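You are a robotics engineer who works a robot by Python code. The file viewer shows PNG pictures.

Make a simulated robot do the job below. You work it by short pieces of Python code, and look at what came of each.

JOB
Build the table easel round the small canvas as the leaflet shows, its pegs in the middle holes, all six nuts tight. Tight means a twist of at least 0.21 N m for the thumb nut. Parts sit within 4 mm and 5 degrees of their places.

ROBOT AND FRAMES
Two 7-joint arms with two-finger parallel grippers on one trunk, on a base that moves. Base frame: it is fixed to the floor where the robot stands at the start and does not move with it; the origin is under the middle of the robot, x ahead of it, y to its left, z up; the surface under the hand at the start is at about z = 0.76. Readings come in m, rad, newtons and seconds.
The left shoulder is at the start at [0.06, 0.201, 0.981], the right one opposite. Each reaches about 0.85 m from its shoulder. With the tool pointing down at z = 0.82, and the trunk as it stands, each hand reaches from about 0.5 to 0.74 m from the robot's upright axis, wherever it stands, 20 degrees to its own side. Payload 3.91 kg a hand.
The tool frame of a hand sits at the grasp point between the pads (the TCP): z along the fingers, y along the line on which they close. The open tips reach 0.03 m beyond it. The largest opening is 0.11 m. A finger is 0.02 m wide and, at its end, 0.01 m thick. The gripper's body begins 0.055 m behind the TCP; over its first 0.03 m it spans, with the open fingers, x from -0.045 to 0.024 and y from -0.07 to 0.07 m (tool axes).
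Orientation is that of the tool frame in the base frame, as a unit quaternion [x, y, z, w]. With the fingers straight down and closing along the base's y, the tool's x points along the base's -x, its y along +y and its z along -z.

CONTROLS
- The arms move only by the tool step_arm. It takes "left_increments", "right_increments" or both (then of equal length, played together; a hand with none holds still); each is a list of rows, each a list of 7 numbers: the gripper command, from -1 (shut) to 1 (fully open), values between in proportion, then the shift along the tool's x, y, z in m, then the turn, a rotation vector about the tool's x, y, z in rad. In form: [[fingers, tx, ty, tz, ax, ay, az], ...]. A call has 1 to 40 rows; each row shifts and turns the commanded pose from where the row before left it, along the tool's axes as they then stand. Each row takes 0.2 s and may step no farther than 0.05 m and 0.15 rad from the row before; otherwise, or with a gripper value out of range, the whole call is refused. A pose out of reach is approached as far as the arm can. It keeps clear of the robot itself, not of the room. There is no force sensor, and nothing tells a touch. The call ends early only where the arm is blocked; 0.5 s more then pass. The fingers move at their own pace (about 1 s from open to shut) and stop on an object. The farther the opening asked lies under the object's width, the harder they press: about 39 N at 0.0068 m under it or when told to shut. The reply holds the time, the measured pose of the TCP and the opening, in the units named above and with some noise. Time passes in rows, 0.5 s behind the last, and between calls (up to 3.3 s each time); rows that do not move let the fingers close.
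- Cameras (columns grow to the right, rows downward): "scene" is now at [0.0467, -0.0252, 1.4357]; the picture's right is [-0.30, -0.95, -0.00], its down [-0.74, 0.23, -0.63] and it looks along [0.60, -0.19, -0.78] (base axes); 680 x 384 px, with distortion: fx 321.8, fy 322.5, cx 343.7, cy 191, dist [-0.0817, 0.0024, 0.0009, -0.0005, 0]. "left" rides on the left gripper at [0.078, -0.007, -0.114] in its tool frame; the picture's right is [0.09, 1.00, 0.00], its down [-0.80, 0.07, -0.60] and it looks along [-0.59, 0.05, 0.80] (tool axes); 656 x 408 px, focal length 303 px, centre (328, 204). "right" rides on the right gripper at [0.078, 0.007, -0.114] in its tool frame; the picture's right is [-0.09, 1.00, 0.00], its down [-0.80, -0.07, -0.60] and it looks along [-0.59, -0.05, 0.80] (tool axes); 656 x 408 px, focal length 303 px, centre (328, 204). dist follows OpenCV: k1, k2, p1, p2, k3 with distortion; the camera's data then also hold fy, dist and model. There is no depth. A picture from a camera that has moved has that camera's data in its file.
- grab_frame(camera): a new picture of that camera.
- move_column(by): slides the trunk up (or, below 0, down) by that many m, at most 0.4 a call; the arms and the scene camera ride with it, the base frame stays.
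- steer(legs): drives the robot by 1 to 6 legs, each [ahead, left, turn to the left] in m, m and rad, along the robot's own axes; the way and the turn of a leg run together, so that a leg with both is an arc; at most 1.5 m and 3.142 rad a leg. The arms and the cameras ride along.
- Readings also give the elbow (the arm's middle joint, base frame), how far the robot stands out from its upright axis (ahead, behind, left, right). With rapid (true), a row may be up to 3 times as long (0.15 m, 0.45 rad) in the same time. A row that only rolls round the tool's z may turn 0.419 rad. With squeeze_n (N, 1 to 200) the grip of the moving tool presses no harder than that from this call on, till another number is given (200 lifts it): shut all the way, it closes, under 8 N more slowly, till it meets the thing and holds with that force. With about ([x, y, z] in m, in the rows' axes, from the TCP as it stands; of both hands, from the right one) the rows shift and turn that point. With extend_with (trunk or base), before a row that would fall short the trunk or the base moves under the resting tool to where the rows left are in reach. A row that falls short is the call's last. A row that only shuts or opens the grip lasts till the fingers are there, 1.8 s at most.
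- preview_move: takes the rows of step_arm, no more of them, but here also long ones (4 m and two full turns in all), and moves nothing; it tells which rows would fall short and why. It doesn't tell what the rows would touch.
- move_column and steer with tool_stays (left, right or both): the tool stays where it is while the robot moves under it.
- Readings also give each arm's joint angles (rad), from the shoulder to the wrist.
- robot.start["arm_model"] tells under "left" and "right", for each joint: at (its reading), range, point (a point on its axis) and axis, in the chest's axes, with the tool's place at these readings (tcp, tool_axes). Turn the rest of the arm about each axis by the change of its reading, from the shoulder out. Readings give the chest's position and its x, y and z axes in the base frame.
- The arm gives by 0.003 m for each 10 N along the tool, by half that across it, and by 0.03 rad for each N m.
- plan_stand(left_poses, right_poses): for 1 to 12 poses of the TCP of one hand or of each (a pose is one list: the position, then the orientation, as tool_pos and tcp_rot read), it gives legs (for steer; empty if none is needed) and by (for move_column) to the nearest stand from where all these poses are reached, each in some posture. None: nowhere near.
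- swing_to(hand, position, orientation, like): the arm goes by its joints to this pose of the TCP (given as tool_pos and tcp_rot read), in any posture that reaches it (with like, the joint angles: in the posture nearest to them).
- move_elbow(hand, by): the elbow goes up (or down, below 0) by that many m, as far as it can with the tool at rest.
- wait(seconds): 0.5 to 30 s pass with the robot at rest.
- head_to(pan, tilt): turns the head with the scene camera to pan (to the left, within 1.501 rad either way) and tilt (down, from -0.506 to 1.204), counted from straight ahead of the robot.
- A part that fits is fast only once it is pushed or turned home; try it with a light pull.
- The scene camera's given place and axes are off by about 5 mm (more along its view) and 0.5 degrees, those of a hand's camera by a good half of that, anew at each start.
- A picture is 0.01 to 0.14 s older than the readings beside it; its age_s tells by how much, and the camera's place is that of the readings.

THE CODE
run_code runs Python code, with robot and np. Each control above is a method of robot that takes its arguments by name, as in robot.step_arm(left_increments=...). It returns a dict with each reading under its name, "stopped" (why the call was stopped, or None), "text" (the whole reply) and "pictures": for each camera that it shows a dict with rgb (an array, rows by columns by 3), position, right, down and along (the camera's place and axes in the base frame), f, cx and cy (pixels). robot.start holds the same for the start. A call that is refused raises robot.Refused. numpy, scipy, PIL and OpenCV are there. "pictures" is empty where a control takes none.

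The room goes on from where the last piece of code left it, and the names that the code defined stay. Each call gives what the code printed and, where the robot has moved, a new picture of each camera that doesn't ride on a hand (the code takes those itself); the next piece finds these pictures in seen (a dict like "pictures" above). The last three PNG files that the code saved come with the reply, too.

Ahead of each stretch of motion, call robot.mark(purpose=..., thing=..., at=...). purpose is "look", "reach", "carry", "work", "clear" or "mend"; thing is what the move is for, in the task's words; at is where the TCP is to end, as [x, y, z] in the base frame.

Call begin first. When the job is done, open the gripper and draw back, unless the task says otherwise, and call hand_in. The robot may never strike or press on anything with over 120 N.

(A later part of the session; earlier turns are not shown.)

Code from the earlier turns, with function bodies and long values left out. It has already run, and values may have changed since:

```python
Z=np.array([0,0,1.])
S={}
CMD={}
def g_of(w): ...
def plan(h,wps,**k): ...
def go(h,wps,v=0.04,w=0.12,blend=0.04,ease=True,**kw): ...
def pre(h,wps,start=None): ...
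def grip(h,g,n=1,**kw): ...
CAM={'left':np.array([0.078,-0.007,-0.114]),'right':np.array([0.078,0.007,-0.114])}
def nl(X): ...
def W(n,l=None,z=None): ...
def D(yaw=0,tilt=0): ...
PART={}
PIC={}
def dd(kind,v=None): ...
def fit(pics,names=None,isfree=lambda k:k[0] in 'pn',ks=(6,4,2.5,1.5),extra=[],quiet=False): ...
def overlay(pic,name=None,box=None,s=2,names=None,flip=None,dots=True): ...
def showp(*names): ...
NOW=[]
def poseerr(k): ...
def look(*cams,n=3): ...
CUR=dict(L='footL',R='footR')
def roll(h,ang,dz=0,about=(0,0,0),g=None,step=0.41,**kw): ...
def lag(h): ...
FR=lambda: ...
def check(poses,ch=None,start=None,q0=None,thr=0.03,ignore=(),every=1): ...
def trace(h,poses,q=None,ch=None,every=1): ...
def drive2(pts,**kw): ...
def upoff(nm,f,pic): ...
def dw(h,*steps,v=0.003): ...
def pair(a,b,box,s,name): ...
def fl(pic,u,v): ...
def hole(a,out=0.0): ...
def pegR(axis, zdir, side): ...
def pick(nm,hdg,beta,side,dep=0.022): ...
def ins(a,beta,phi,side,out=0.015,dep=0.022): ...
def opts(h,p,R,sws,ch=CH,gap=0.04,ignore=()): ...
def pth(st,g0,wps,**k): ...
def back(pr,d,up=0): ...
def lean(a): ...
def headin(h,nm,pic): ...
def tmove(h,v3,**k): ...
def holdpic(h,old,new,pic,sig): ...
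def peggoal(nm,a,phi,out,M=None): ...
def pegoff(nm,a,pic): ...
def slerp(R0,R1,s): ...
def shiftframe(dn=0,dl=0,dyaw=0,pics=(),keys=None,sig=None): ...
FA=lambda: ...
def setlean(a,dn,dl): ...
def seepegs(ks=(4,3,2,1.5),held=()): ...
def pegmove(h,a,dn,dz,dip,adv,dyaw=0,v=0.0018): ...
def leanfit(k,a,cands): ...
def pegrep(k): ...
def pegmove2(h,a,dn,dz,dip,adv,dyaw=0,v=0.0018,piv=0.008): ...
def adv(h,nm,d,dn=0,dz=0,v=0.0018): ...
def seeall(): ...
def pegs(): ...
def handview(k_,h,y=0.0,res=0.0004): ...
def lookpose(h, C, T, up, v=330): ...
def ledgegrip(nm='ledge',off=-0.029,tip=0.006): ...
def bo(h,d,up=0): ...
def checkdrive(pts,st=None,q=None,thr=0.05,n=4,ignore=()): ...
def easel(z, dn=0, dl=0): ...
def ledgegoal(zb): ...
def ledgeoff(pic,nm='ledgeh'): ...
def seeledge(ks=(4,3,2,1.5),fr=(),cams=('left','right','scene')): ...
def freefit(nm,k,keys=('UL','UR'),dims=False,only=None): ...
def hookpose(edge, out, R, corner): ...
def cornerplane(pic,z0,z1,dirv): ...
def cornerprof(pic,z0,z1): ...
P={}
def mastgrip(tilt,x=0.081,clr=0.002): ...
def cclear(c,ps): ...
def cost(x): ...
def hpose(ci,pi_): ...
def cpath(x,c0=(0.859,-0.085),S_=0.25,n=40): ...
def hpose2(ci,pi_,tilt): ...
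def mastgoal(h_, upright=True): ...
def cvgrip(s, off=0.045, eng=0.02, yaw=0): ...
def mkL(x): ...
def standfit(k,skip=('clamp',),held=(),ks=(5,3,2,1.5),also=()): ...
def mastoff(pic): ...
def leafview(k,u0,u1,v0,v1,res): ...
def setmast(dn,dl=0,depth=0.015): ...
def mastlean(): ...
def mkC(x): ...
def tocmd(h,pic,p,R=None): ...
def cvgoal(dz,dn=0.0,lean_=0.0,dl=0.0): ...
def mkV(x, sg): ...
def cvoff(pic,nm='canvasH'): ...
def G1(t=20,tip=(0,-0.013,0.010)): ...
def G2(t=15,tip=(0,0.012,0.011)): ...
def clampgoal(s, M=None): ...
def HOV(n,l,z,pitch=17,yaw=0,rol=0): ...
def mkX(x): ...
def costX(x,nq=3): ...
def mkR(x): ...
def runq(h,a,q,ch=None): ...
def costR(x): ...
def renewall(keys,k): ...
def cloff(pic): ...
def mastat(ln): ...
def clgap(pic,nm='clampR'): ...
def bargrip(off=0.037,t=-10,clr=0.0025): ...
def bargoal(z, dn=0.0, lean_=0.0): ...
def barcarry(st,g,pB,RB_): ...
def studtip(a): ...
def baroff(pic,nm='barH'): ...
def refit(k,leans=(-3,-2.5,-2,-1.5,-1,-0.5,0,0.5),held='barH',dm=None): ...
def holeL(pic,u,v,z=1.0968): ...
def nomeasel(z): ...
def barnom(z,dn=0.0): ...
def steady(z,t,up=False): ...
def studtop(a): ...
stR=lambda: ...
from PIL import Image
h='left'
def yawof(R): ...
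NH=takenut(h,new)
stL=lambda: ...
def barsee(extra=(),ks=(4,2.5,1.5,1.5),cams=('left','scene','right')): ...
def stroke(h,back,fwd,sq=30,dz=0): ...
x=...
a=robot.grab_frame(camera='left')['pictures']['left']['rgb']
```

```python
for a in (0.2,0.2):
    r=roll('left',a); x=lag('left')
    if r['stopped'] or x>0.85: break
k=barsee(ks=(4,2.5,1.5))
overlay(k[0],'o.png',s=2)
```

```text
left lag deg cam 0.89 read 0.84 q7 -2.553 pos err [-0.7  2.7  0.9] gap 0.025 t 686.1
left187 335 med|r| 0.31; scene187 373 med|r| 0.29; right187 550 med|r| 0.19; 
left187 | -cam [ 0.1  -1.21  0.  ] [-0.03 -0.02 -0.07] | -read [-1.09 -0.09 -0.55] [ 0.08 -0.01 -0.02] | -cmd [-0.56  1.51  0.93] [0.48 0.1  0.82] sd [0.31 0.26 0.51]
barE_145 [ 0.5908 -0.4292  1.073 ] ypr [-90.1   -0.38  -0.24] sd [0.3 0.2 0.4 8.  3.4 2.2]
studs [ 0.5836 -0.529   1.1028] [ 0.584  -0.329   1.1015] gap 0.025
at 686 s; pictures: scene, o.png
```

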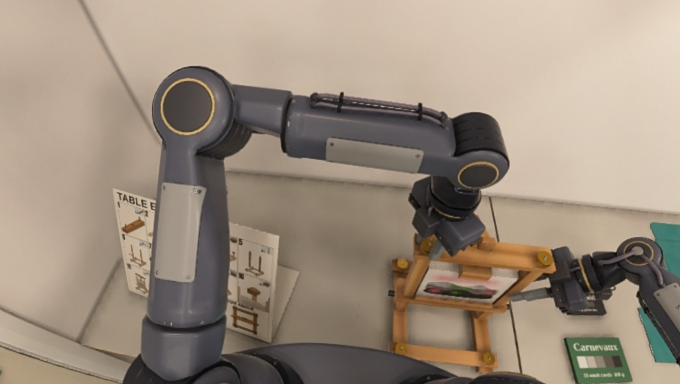

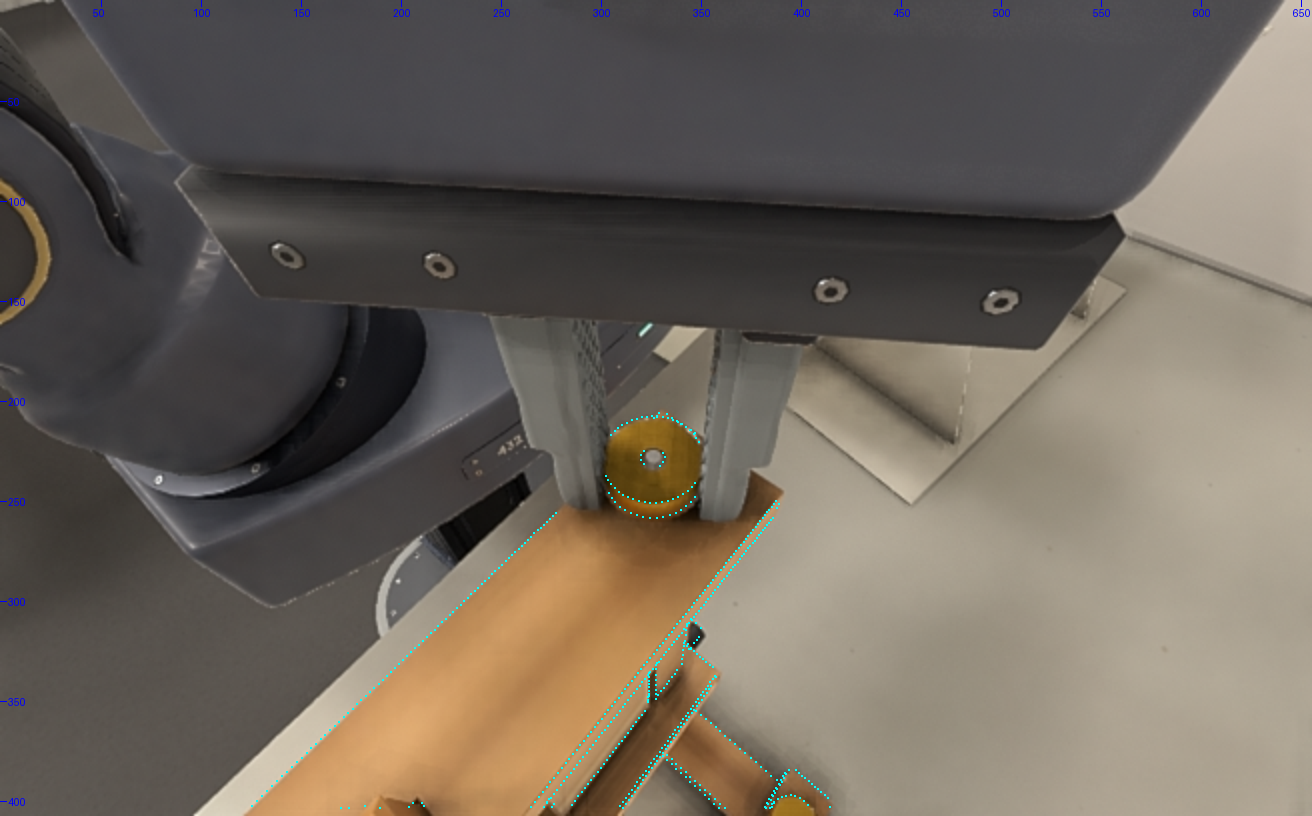

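```python
b0=lag('left')
robot.mark(purpose='clear',thing='thumb nut on the left top stud',at=CMD['left'][0].tolist())
grip('left',g_of(0.055),quiet=True,squeeze_n=200)
b1=lag('left'); print('drop',b0-b1,'torque',(b0-b1)/1.72)
if NH in NOW: NOW.remove(NH)
k=barsee(ks=(4,2.5,1.5))
overlay(k[0],'o.png',s=2,dots=False)
```

```text
left lag deg cam 0.89 read 0.84 q7 -2.553 pos err [-0.7  2.7  0.9] gap 0.025 t 686.1
left lag deg cam 0.06 read 0.01 q7 -2.566 pos err [0.3 1.9 2.7] gap 0.0552 t 687.1
drop 0.8229650090164558 torque 0.4784680284979394
left188 294 med|r| 0.23; scene188 371 med|r| 0.31; right188 554 med|r| 0.19; 
left188 | -cam [-0.39 -0.78 -1.18] [-0.   -0.01 -0.06] | -read [-0.64 -0.36 -0.21] [ 0.15  0.06 -0.01] | -cmd [-0.08  1.14  1.57] [0.33 0.24 0.01] sd [0.31 0.25 0.49]
barE_146 [ 0.5911 -0.4293  1.073 ] ypr [-90.13  -0.13  -0.18] sd [0.3 0.2 0.4 7.4 3.2 2.2]
studs [ 0.5839 -0.5292  1.1025] [ 0.5844 -0.3292  1.102 ] gap 0.0552
at 687 s; pictures: scene, o.png
```

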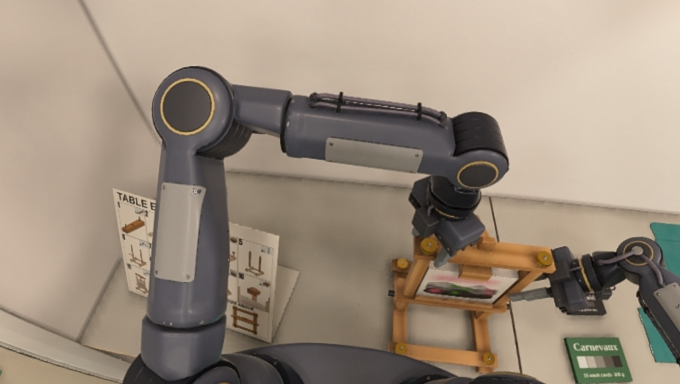

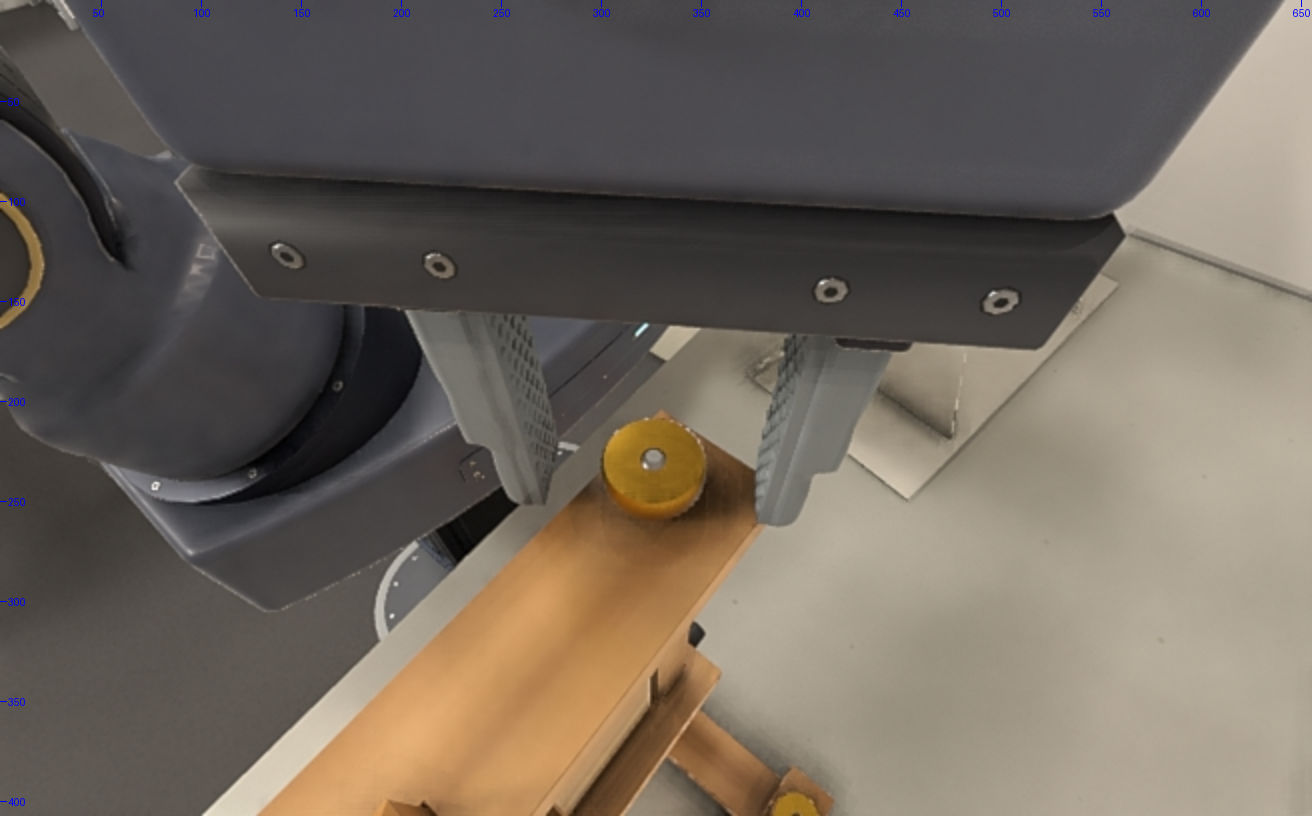

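```python
p0,R0=CMD[h]; y0=yawof(R0)-360; print(y0)
Rt=D(-100,28); print(nl(Rt.apply([0,0,1])),nl(Rt.apply([1,0,0])))
pt=W(0.62,-0.13,1.15)
wps=[(p0+Z*0.05,R0),(W(0.595,-0.26,1.19),D(y0+55,0)),(pt,Rt,1.0)]
PL_=plan(h,wps,v=0.035,w=0.14); check({h:PL_}); trace(h,PL_,every=4)
C=pt+Rt.apply(CAM[h]); print(nl(C))
ax=Rt.apply([-0.59,0.05,0.80]); rt=Rt.apply([0.09,1,0]); dn=Rt.apply([-0.8,0.07,-0.6])
for X in [W(0.59,-0.33,1.1),W(0.59,-0.53,1.1),W(0.59,-0.33,0.78),W(0.59,-0.43,1.03),W(0.47,-0.33,0.78),W(0.72,-0.33,0.78)]:
    d=X-C; print(nl(X),(655-(328+303*d@rt/(d@ax))).round(),(407-(204+303*d@dn/(d@ax))).round())
```

```text
-236.5859432245692
[-0.0815 -0.4623 -0.8829] [ 0.1533  0.8695 -0.4695]
rows 21 ik err 0.0002 {'left': ([0.46, 0.26, 0.87, 1.91, -0.05, 1.1, -1.33], [0.39, 0.14, 1.43])}
   l.finger-barE_146 17@0; l.finger-upL_125 24@0
  0 [-0.31  0.94  1.09  1.56 -0.88  1.54 -2.58] 59 0.0000 [ 0.58 -0.02  1.35]
  4 [-0.28  0.8   1.07  1.54 -0.77  1.59 -2.29] 55 0.0002 [0.55 0.01 1.38]
  8 [-0.21  0.66  1.    1.59 -0.66  1.56 -1.88] 49 0.0002 [0.52 0.04 1.4 ]
  12 [ 0.01  0.53  0.97  1.69 -0.47  1.41 -1.62] 46 0.0000 [0.49 0.09 1.41]
  16 [ 0.26  0.38  0.92  1.81 -0.25  1.23 -1.43] 41 0.0000 [0.44 0.13 1.42]
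  20 [ 0.46  0.26  0.87  1.91 -0.05  1.1  -1.33] 36 0.0001 [0.39 0.14 1.43]
[ 0.6344 -0.0083  1.214 ]
[ 0.59 -0.33  1.1 ] 335.0 171.0
[ 0.59 -0.53  1.1 ] 321.0 132.0
[ 0.59 -0.33  0.78] 324.0 364.0
[ 0.59 -0.43  1.03] 325.0 193.0
[ 0.47 -0.33  0.78] 398.0 360.0
[ 0.72 -0.33  0.78] 239.0 369.0
at 687 s; pictures: none, as the robot has not moved
```

```python
Rt=D(-108,33); pt=W(0.675,-0.10,1.16)
wps=[(p0+Z*0.05,R0),(W(0.605,-0.25,1.19),D(y0+55,0)),(pt,Rt,1.0)]
PL_=plan(h,wps,v=0.035,w=0.14); check({h:PL_})
robot.mark(purpose='clear',thing='easel',at=pt.tolist())
go(h,wps,v=0.035,w=0.14)
k=barsee(ks=(4,2.5,1.5))
overlay(k[0],'o.png',s=2)
```

```text
rows 20 ik err 0.0001 {'left': ([0.5, 0.45, 0.87, 1.65, -0.1, 1.29, -1.51], [0.44, 0.16, 1.39])}
   l.finger-barE_146 17@0; l.finger-upL_125 24@0
left pos [ 0.593  -0.3389  1.1629] err mm [1.6 1.5 2.9] rot err deg [ 0.44 -0.05 -0.  ] gap 0.108 q [ 0.5   0.44  0.86  1.65 -0.09  1.31 -1.51] t 691.5
left189 634 med|r| 0.24; scene189 440 med|r| 0.30; right189 552 med|r| 0.19; 
left189 | -cam [ 0.49 -0.49  0.43] [-0.07 -0.1  -0.02] | -read [-1.34  0.77  0.27] [-0.2  -0.02  0.02] | -cmd [-0.39  2.79  3.17] [0.23 0.09 0.01] sd [0.37 0.35 0.38]
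barE_147 [ 0.5901 -0.4289  1.0737] ypr [-89.96  -0.26  -0.19] sd [0.4 0.2 0.3 7.5 2.2 2.5]
studs [ 0.5832 -0.5288  1.1034] [ 0.583  -0.3288  1.1025] gap 0.108
at 692 s; pictures: scene, o.png
```

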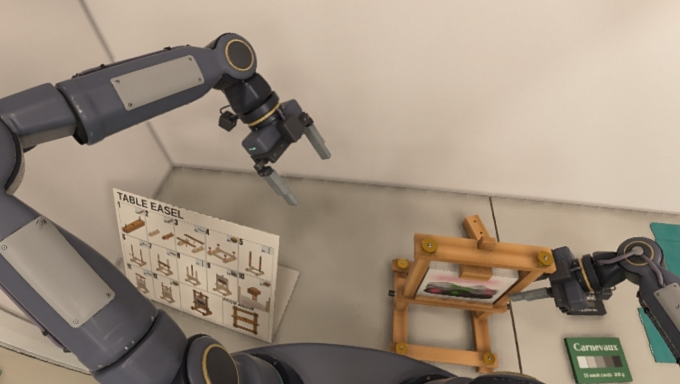

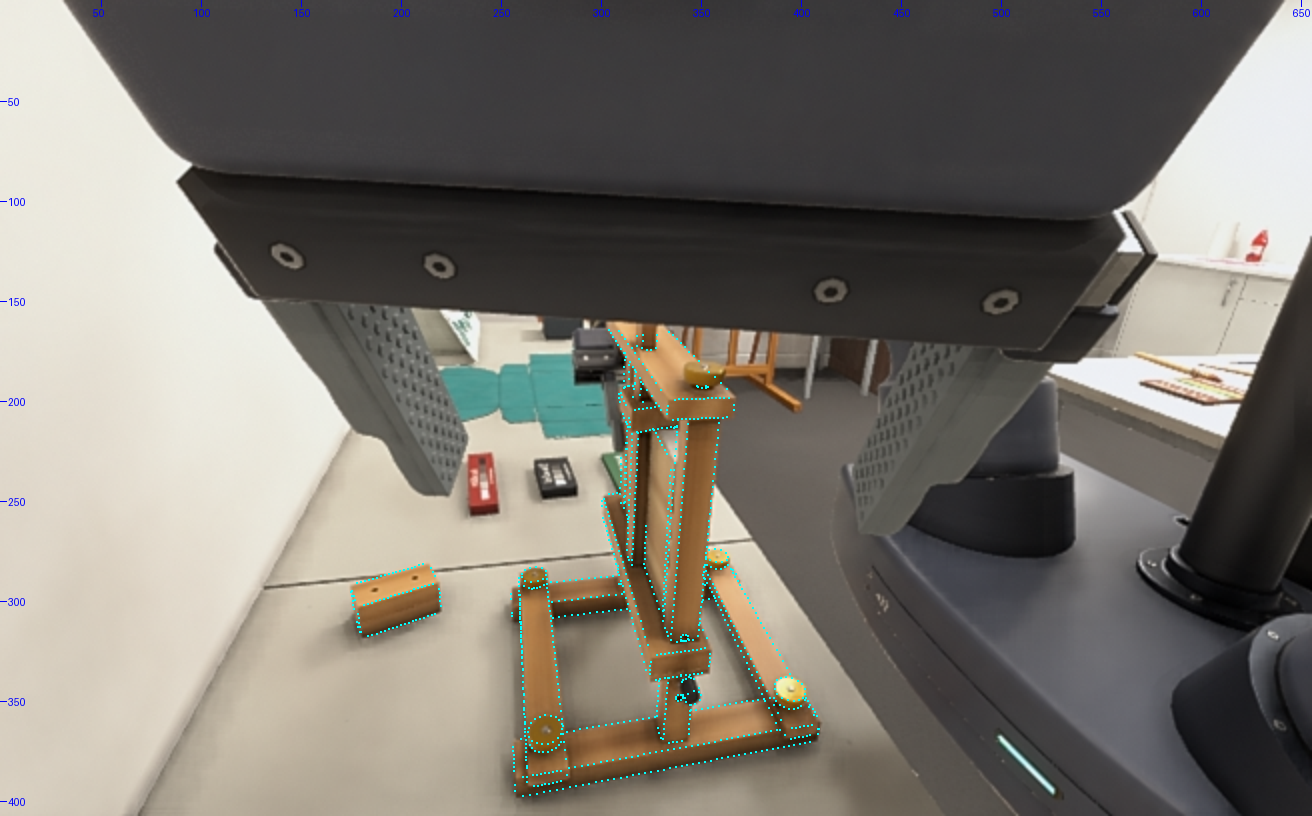

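```python
robot.mark(purpose='clear',thing='right upright',at=(CMD['right'][0]-CMD['right'][1].apply(Z)*0.09).tolist())
grip('right',g_of(0.06),quiet=True,squeeze_n=200)
print(S['right_gap'])
def allsee(cams=('left','scene','right')):
    k=look(*cams); fr=renewall(['B','M','CV','CL','UL','UR','LE'],k)
    fit(k,isfree=lambda q:q[0]=='n' or q in fr,ks=(5,3,2,1.5,1.5)); poseerr(k[0])
    showp(CUR['B']); print('studs',nl(studtop('R')),nl(studtop('L'))); mastlean(); lean('UL'); lean('UR'); showp(CUR['LE']); cvoff(k[0],CUR['CV']); clgap(k[0],CUR['CL']); return k
k=allsee()
overlay(k[0],'o.png',box=(240,150,430,408),s=4); overlay(k[1],'o2.png',box=(370,200,590,384),s=5); overlay(k[2],'o3.png',s=2)
```

```text
0.0596
left190 761 med|r| 0.21; scene190 491 med|r| 0.19; right190 616 med|r| 0.23; 
left190 | -cam [ 0.85 -0.4   0.16] [-0.09 -0.07 -0.02] | -read [-0.94  0.87 -0.14] [-0.17  0.11 -0.14] | -cmd [-0.11  2.63  2.76] [ 0.26  0.08 -0.1 ] sd [0.38 0.37 0.42]
barE_148 [ 0.5905 -0.4292  1.0733] ypr [-90.01  -0.3   -0.19] sd [0.4 0.3 0.3 7.4 2.2 2.6]
studs [ 0.5835 -0.5291  1.103 ] [ 0.5836 -0.329   1.102 ]
mast foot [ 0.6007 -0.4258  0.8689] top [ 0.6004 -0.4306  1.1105] lean [-0.07 -1.13]
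UL foot [ 0.5836 -0.3286  0.7799] top [ 0.5846 -0.3284  1.0714] lean deg [0.2  0.04] yaw -0.09
UR foot [ 0.582  -0.5286  0.7804] top [ 0.5836 -0.5299  1.0719] lean deg [ 0.32 -0.27] yaw 0.55
ledgeE_154 [ 0.5884 -0.4292  0.86  ] ypr [-90.32  -0.14  -0.84] sd [0.4 0.2 0.2 5.9 2.6 1.3]
bottom corners (n,l,z in ledge) mm [[-3.9, 83.4, 1.4], [-4.3, -86.3, 1.6]] lean [0.08 0.18]
underside above canvas top [1.13 1.18] lip before face 6.39 underside z 1.0261823472362095
at 693 s; pictures: scene, o.png, o2.png, o3.png
```

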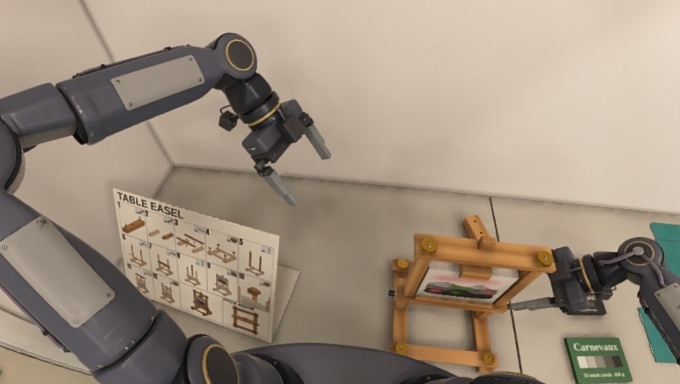

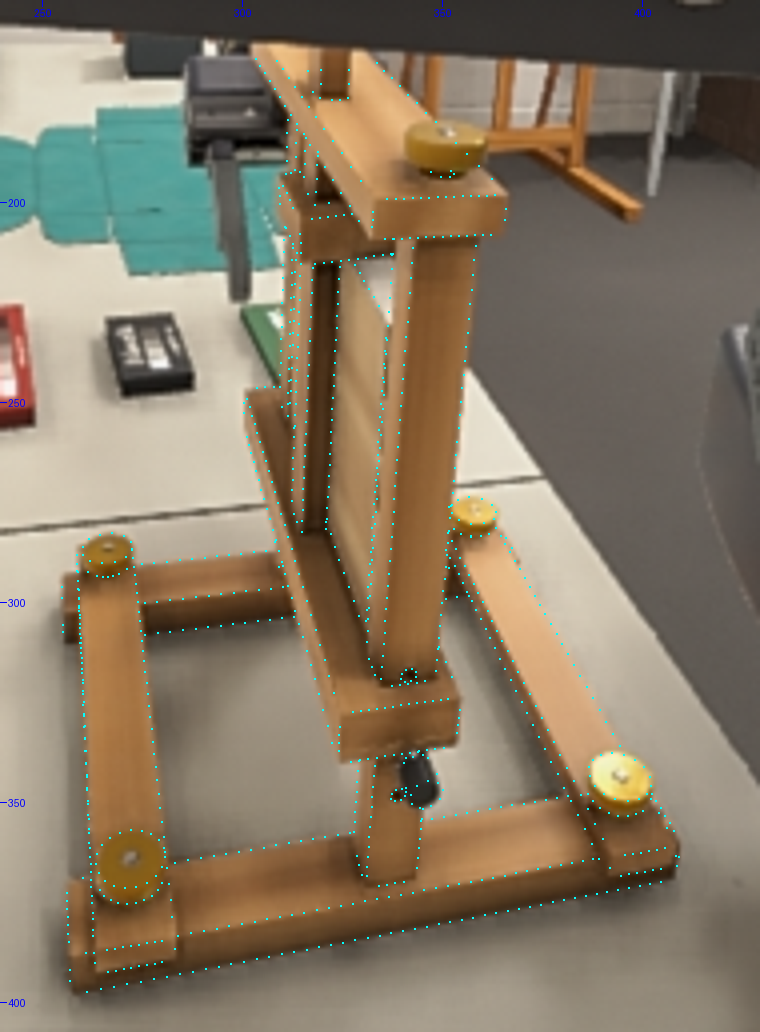

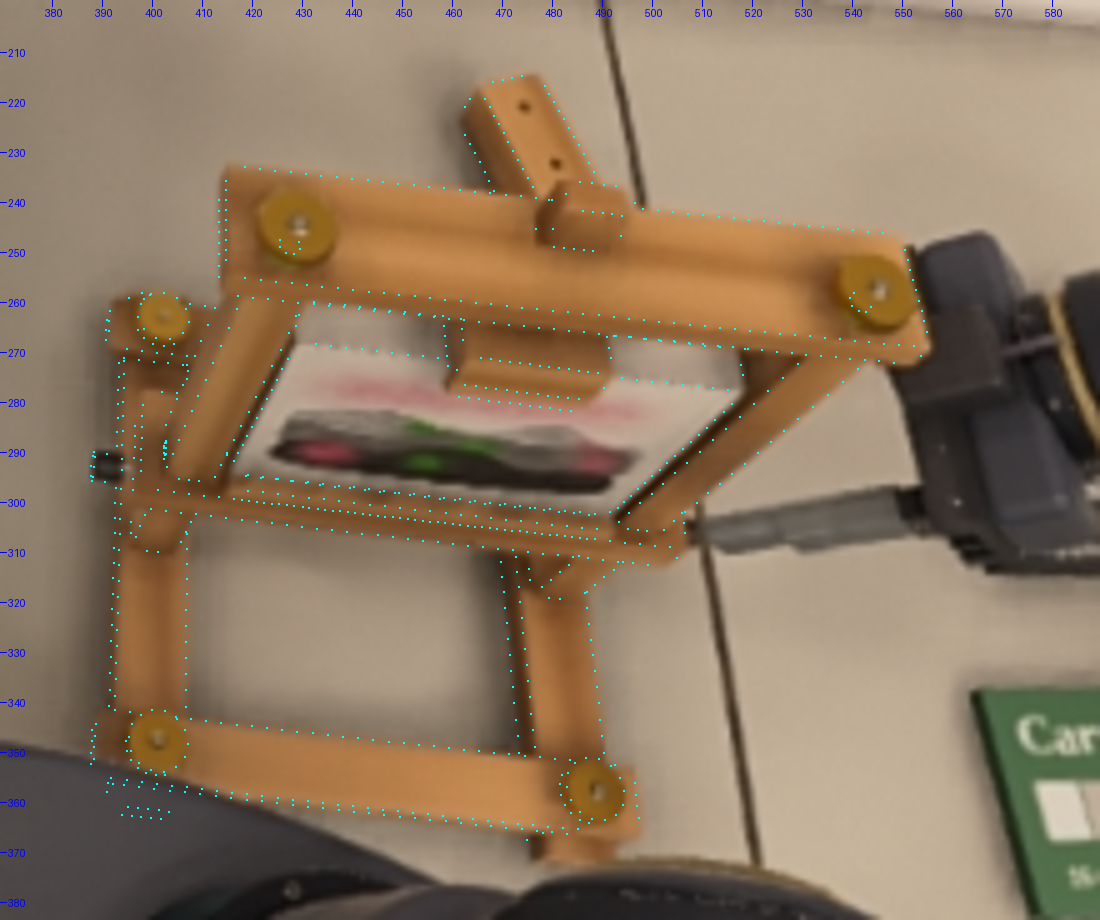

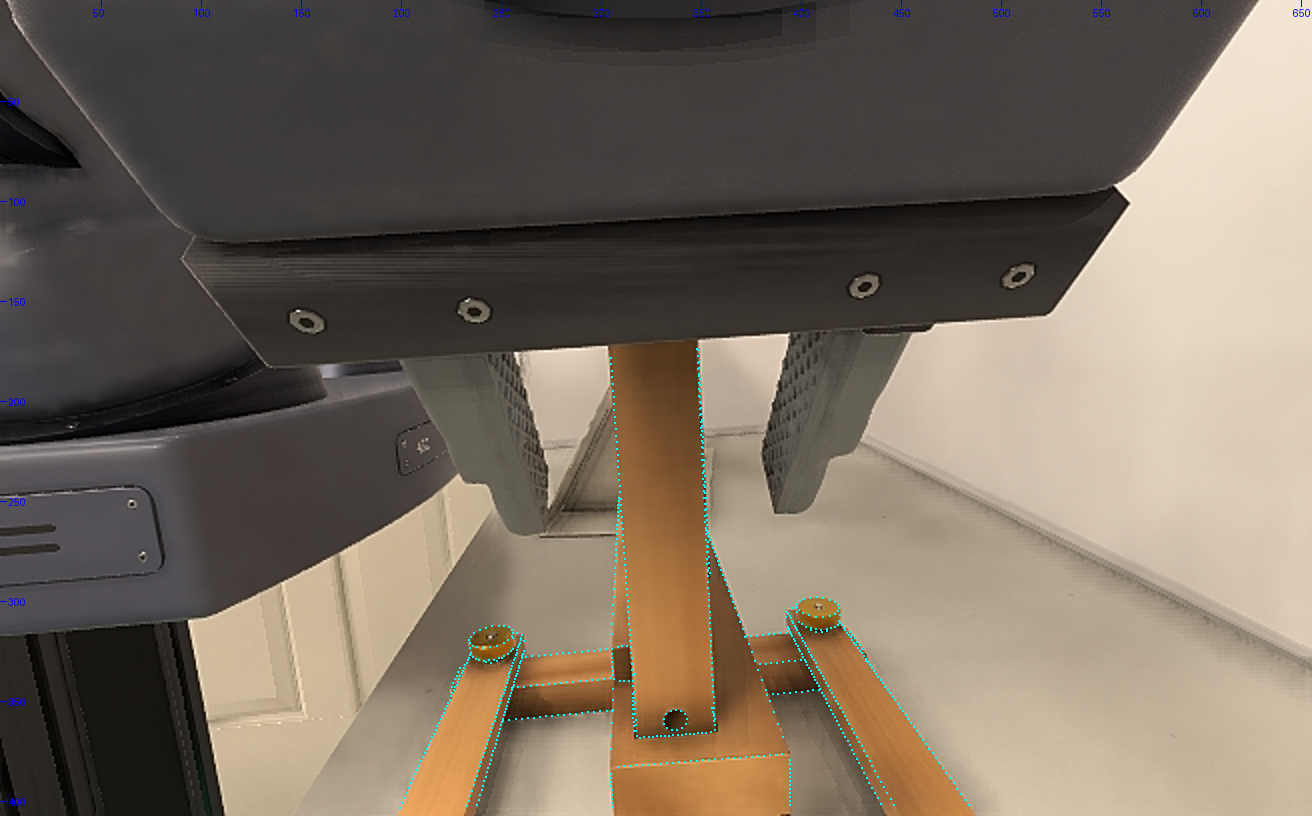

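```python
hr='right'; p0,R0=CMD[hr]; print(nl(p0))
wps=[(p0+W(0,-0.055,0.015),R0),(p0+W(0.02,-0.17,0.06),R0,1.0)]
PL_=plan(hr,wps,v=0.025); check({hr:PL_},thr=0.05); trace(hr,PL_,every=3)
print(pre(hr,wps))
```

```text
[ 0.5837 -0.5491  0.9738]
rows 9 ik err 0.0002 {'right': ([1.63, 1.06, 1.51, 1.24, 2.49, -1.82, 1.28], [0.31, -0.75, 1.19])}
   r.finger-upR_153 18@0; r.body-upR_153 21@0; r.finger-canvasE_150 25@0; r.body-barE_148 28@0; r.wrist-barE_148 49@0
  0 [ 1.74  1.1   1.49  1.88  2.45 -1.34  1.56] -79 0.0001 [ 0.28 -0.75  1.17]
  3 [ 1.75  1.08  1.52  1.66  2.49 -1.53  1.43] -80 0.0000 [ 0.28 -0.75  1.18]
  6 [ 1.68  1.06  1.52  1.37  2.5  -1.73  1.33] -81 0.0000 [ 0.3  -0.75  1.18]
  8 [ 1.63  1.06  1.51  1.24  2.49 -1.82  1.28] -81 0.0002 [ 0.31 -0.75  1.19]
every row is in reach
{'stopped': None, 'text': 'every row is in reach', 'every row is in reach': '', 'pictures': {}}
at 693 s; pictures: scene
```

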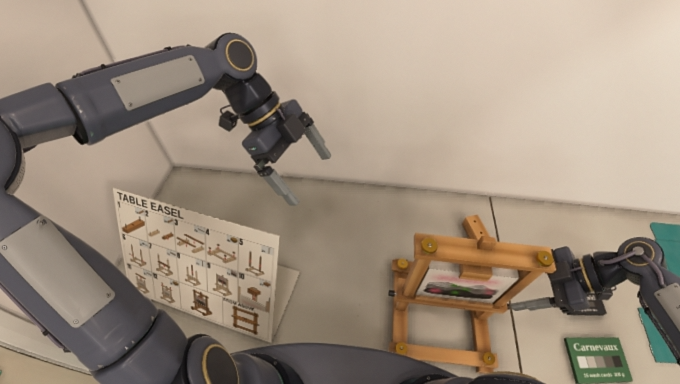

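```python
robot.mark(purpose='clear',thing='easel',at=wps[-1][0].tolist())
go(hr,wps,v=0.025)
k=allsee()
try: pegs()
except Exception as e: print('pegs',e)
overlay(k[0],'o.png',box=(240,150,430,408),s=4,dots=False); overlay(k[1],'o2.png',box=(370,200,590,384),s=5,dots=False); overlay(k[2],'o3.png',s=2)
```

```text
right pos [ 0.2969 -0.8918  1.0323] err mm [-1.3 -1.5 -1.5] rot err deg [ 0.34 -0.01  0.05] gap 0.1098 q [ 1.63  1.05  1.49  1.24  2.51 -1.81  1.27] t 694.8
left191 768 med|r| 0.20; scene191 488 med|r| 0.19; right191 786 med|r| 0.19; 
left191 | -cam [ 0.38 -0.6  -0.4 ] [-0.1  -0.04 -0.01] | -read [-0.78  1.08  0.36] [-0.12  0.11 -0.14] | -cmd [0.07 2.52 3.26] [ 0.31  0.08 -0.1 ] sd [0.38 0.36 0.41]
barE_155 [ 0.5906 -0.4286  1.0735] ypr [-90.07  -0.18  -0.21] sd [0.4 0.3 0.3 7.5 2.3 2.6]
studs [ 0.5835 -0.5285  1.1031] [ 0.5837 -0.3285  1.1024]
mast foot [ 0.6005 -0.4255  0.8687] top [ 0.6008 -0.43    1.1103] lean [ 0.07 -1.08]
UL foot [ 0.5835 -0.3284  0.7799] top [ 0.5841 -0.3285  1.0714] lean deg [ 0.11 -0.02] yaw -1.47
UR foot [ 0.5826 -0.529   0.7803] top [ 0.5832 -0.5292  1.0718] lean deg [ 0.12 -0.05] yaw 0.93
ledgeE_161 [ 0.5886 -0.4291  0.8602] ypr [-90.27  -0.21  -0.97] sd [0.4 0.2 0.2 8.1 2.8 1.5]
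bottom corners (n,l,z in ledge) mm [[-3.9, 83.3, 1.6], [-4.5, -86.3, 1.5]] lean [0.04 0.21]
underside above canvas top [-0.03  0.17] lip before face 4.21 underside z 1.02526535156189
peg L head out 16.0 tilt [ 2.1 -0.  -0.3]
peg R head out 15.2 tilt [ 0.4  0.  -0.3]
at 695 s; pictures: scene, o.png, o2.png, o3.png
```

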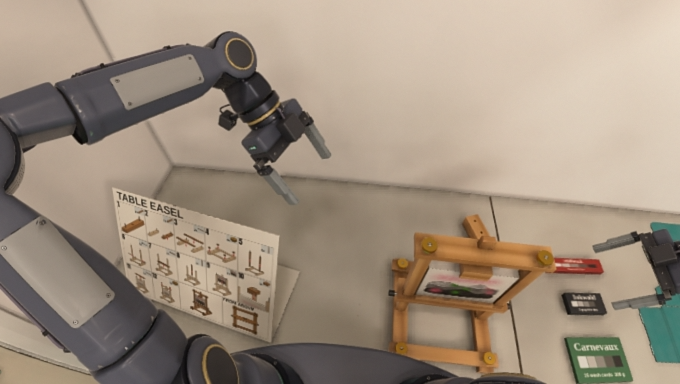

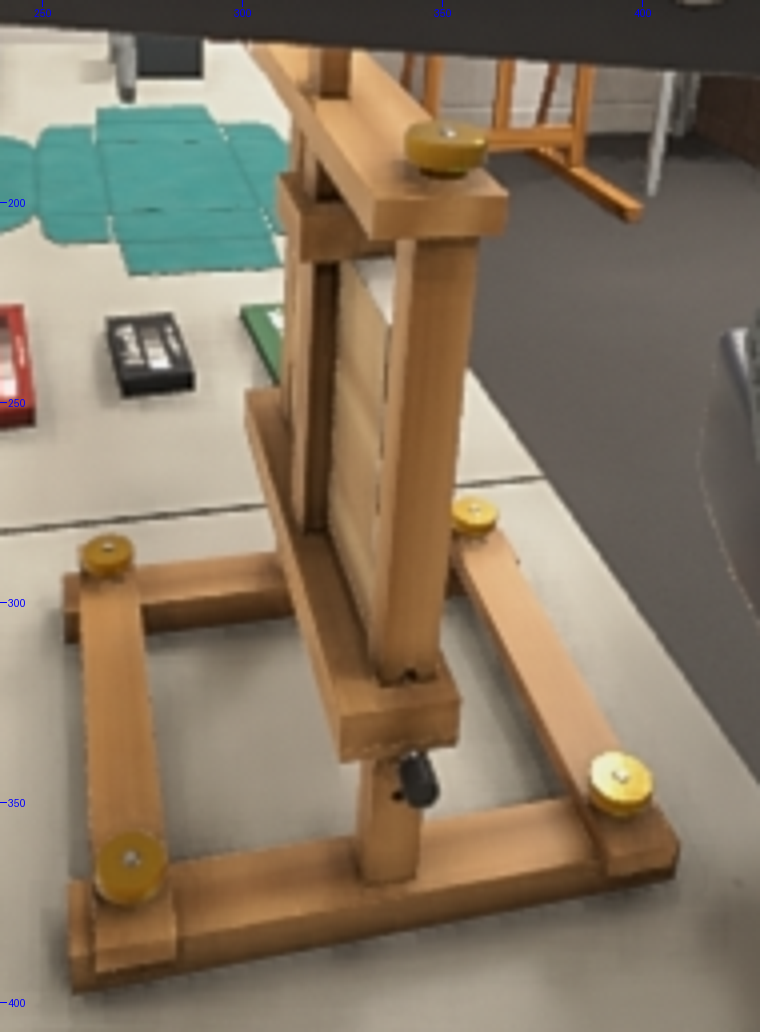

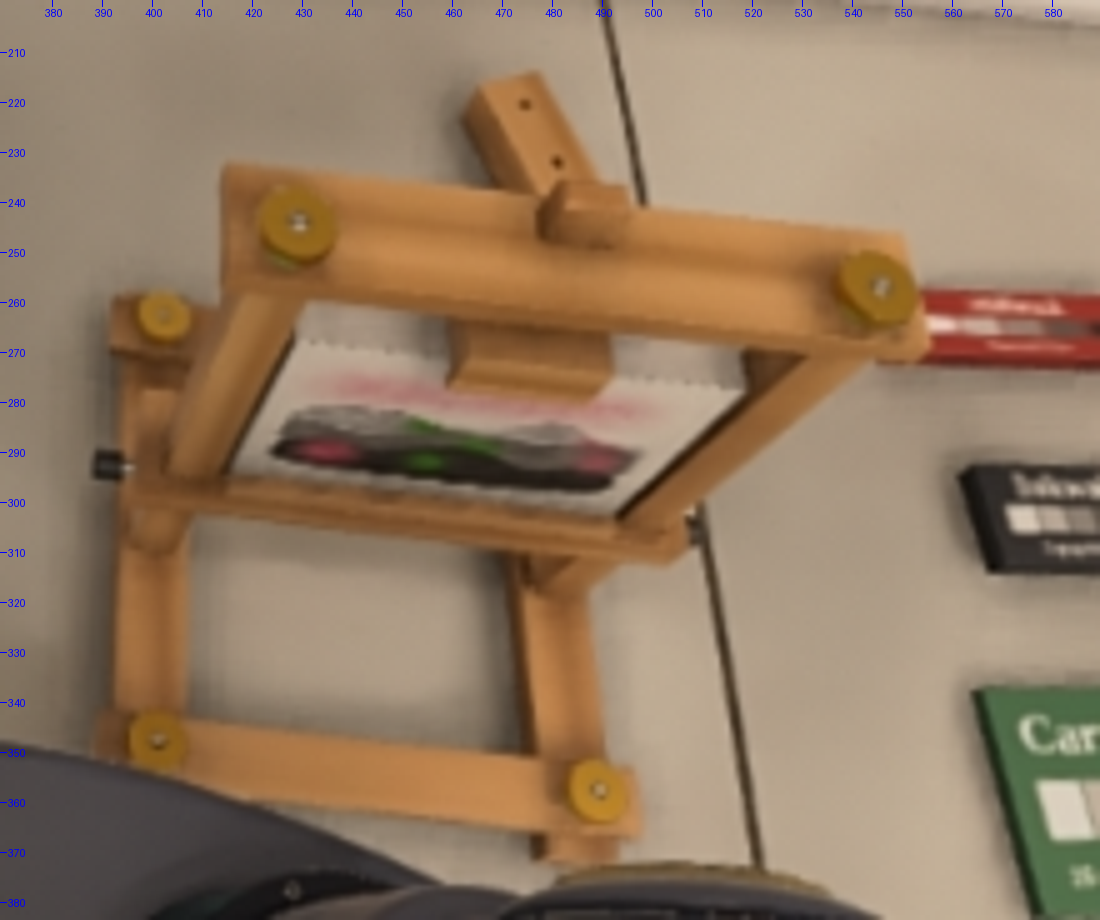

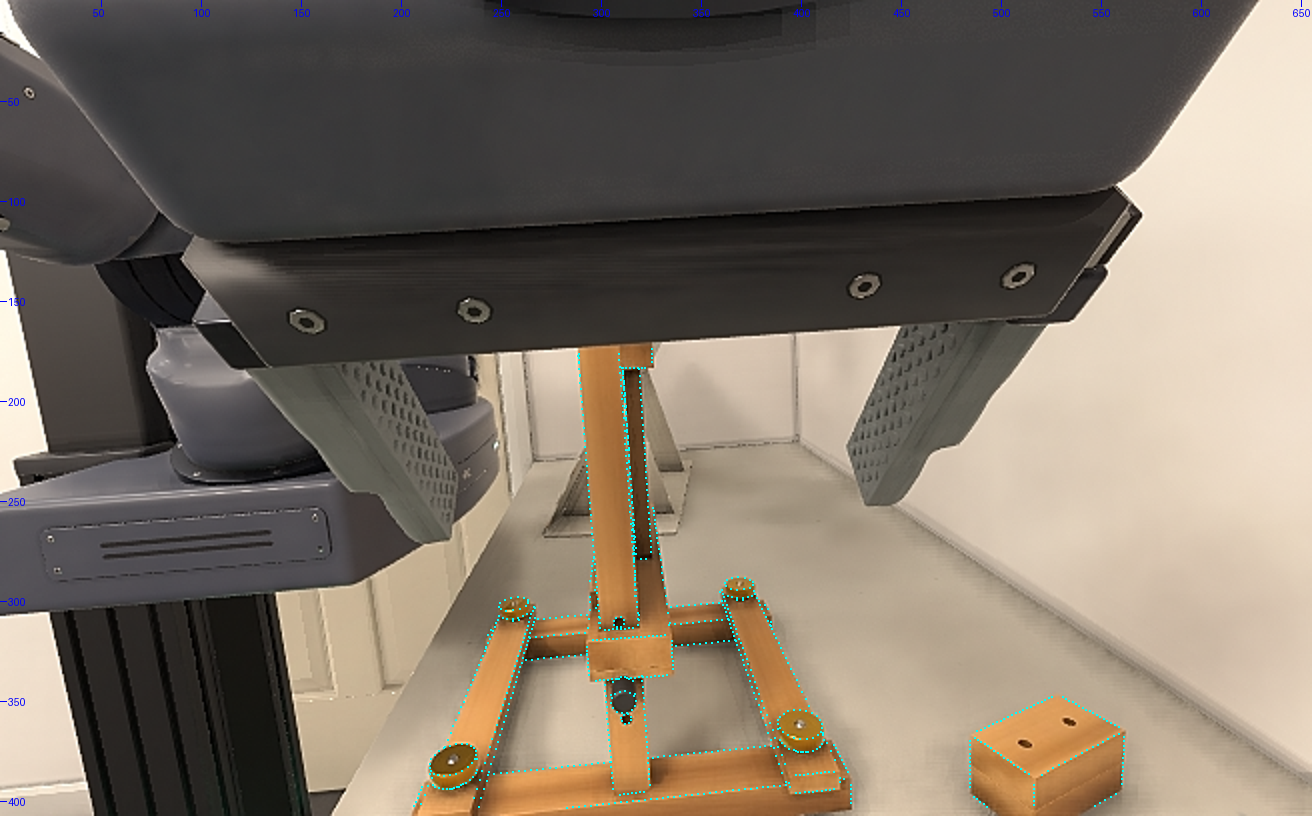

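```python
import glob,os
print(sorted(glob.glob('*.png'),key=os.path.getmtime))
print([ (k_,PIC[k_]['cam']) for k_ in list(PIC)[:12]])
print(list(P.keys())[:30])
a=robot.start['pictures']['scene']['rgb']; Image.fromarray(a).resize((1360,768),Image.LANCZOS).save('start.png')
b=robot.grab_frame(camera='scene')['pictures']['scene']['rgb']; Image.fromarray(b).resize((1360,768),Image.LANCZOS).save('now.png')
```

```text
['scene0.png', 'left0.png', 'right0.png', 't2.png', 'l_scene0.png', 'l_left0.png', 'l_right0.png', 'left1.png', 'l_1.png', 'scene2.png', 'scene3.png', 'left3.png', 'right3.png', 't1.png', 'left4.png', 'right4.png', 't0.png', 'c.png', 'a.png', 'b.png', 'a2.png', 'a1.png', 'a0.png', 's.png', 'l.png', 'o.png', 'o2.png', 'o3.png']
[('scene0', 'scene'), ('scene2', 'scene'), ('left0', 'left'), ('right0', 'right'), ('scene4', 'scene'), ('left3', 'left'), ('right3', 'right'), ('left4', 'left'), ('right4', 'right'), ('scene3', 'scene'), ('left1', 'left'), ('right11', 'right')]
['right16', 'scene91', 'left26', 'right22', 'left25', 'scene110', 'right99', 'left47', 'scene28', 'left38', 'right66', 'left95', 'right23', 'scene19', 'right115', 'scene115', 'right29', 'right25', 'right114', 'right45', 'right38', 'scene78', 'right75', 'right48', 'scene103', 'scene95', 'scene15', 'right30', 'right52', 'scene82']
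at 695 s; pictures: start.png, now.png
```

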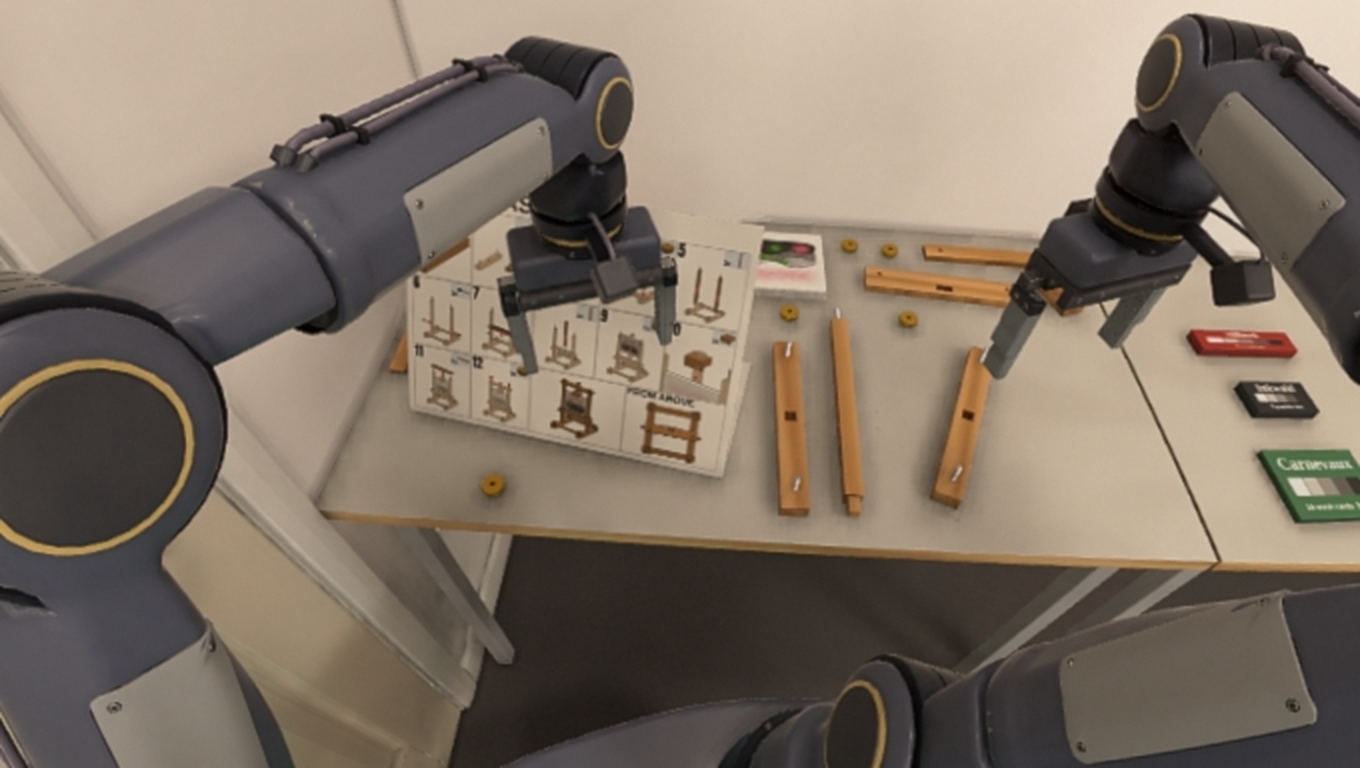

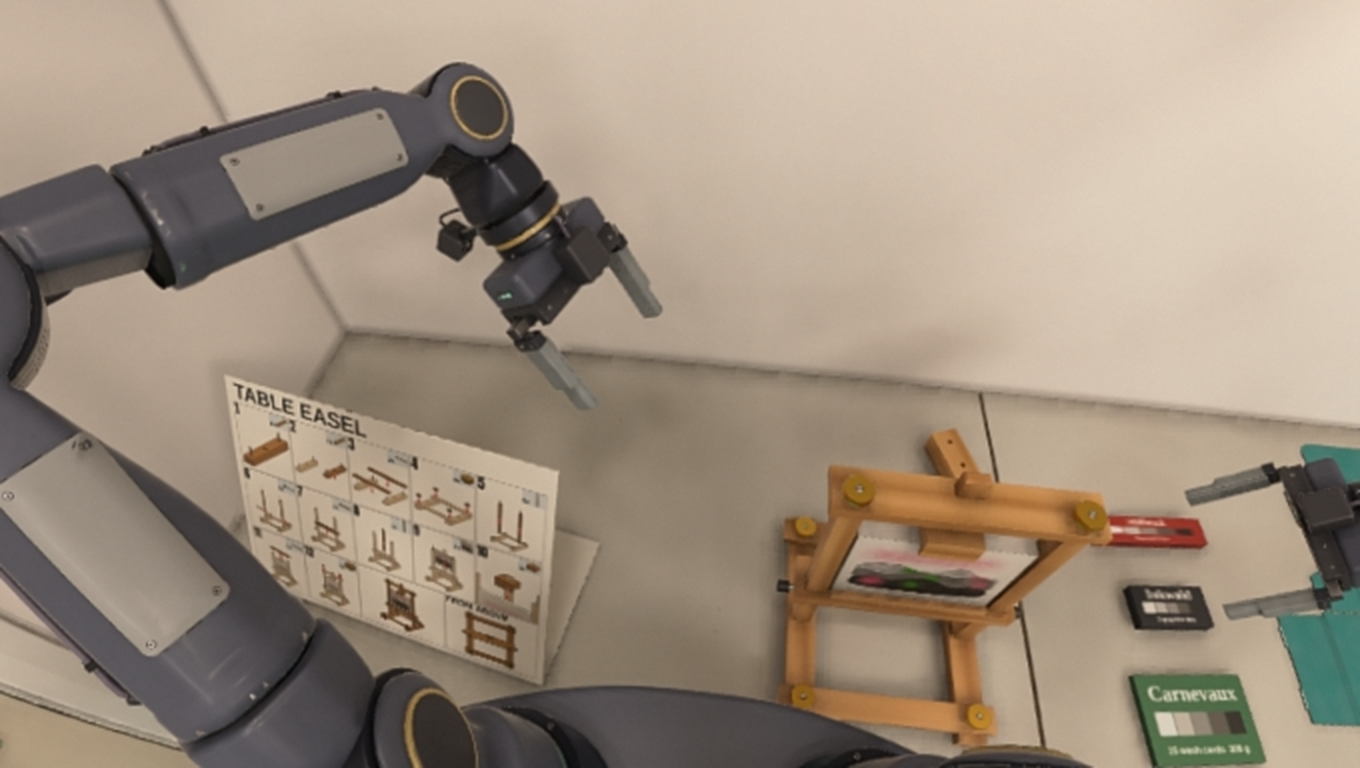

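View /tmp/l_1.png

```text
The path /tmp/l_1.png does not exist. Please provide a valid path.
```

```python
print(os.getcwd())
for i,n_ in enumerate(['l_1.png','l_left0.png']):
    im=Image.open(n_); print(im.size); im.save('v%d.png'%i)
print(dd('peg'), dd('upright') if 'upright' in str(list({PART[x]['kind'] for x in PART})) else {PART[x]['kind'] for x in PART})
```

```text
/workdir/runs/start0
(1410, 1020)
(940, 680)
{'r': np.float64(0.0064), 'h': np.float64(0.0125), 'rs': np.float64(0.0026), 'ls': np.float64(0.048)} {'L': np.float64(0.2914857042845846), 'a': np.float64(0.021657251946517443), 'w': np.float64(0.022053051027889414), 't': np.float64(0.01370713836886285), 'ty': np.float64(0.013986907478310787), 'tl': np.float64(0.019775389584922864), 'rs': np.float64(0.003), 'hs': np.float64(0.031), 'h0': np.float64(0.07812028500039254), 'hp': np.float64(0.030000155490376573), 'rh': np.float64(0.0031295450882162144)}
at 695 s; pictures: v0.png, v1.png
```

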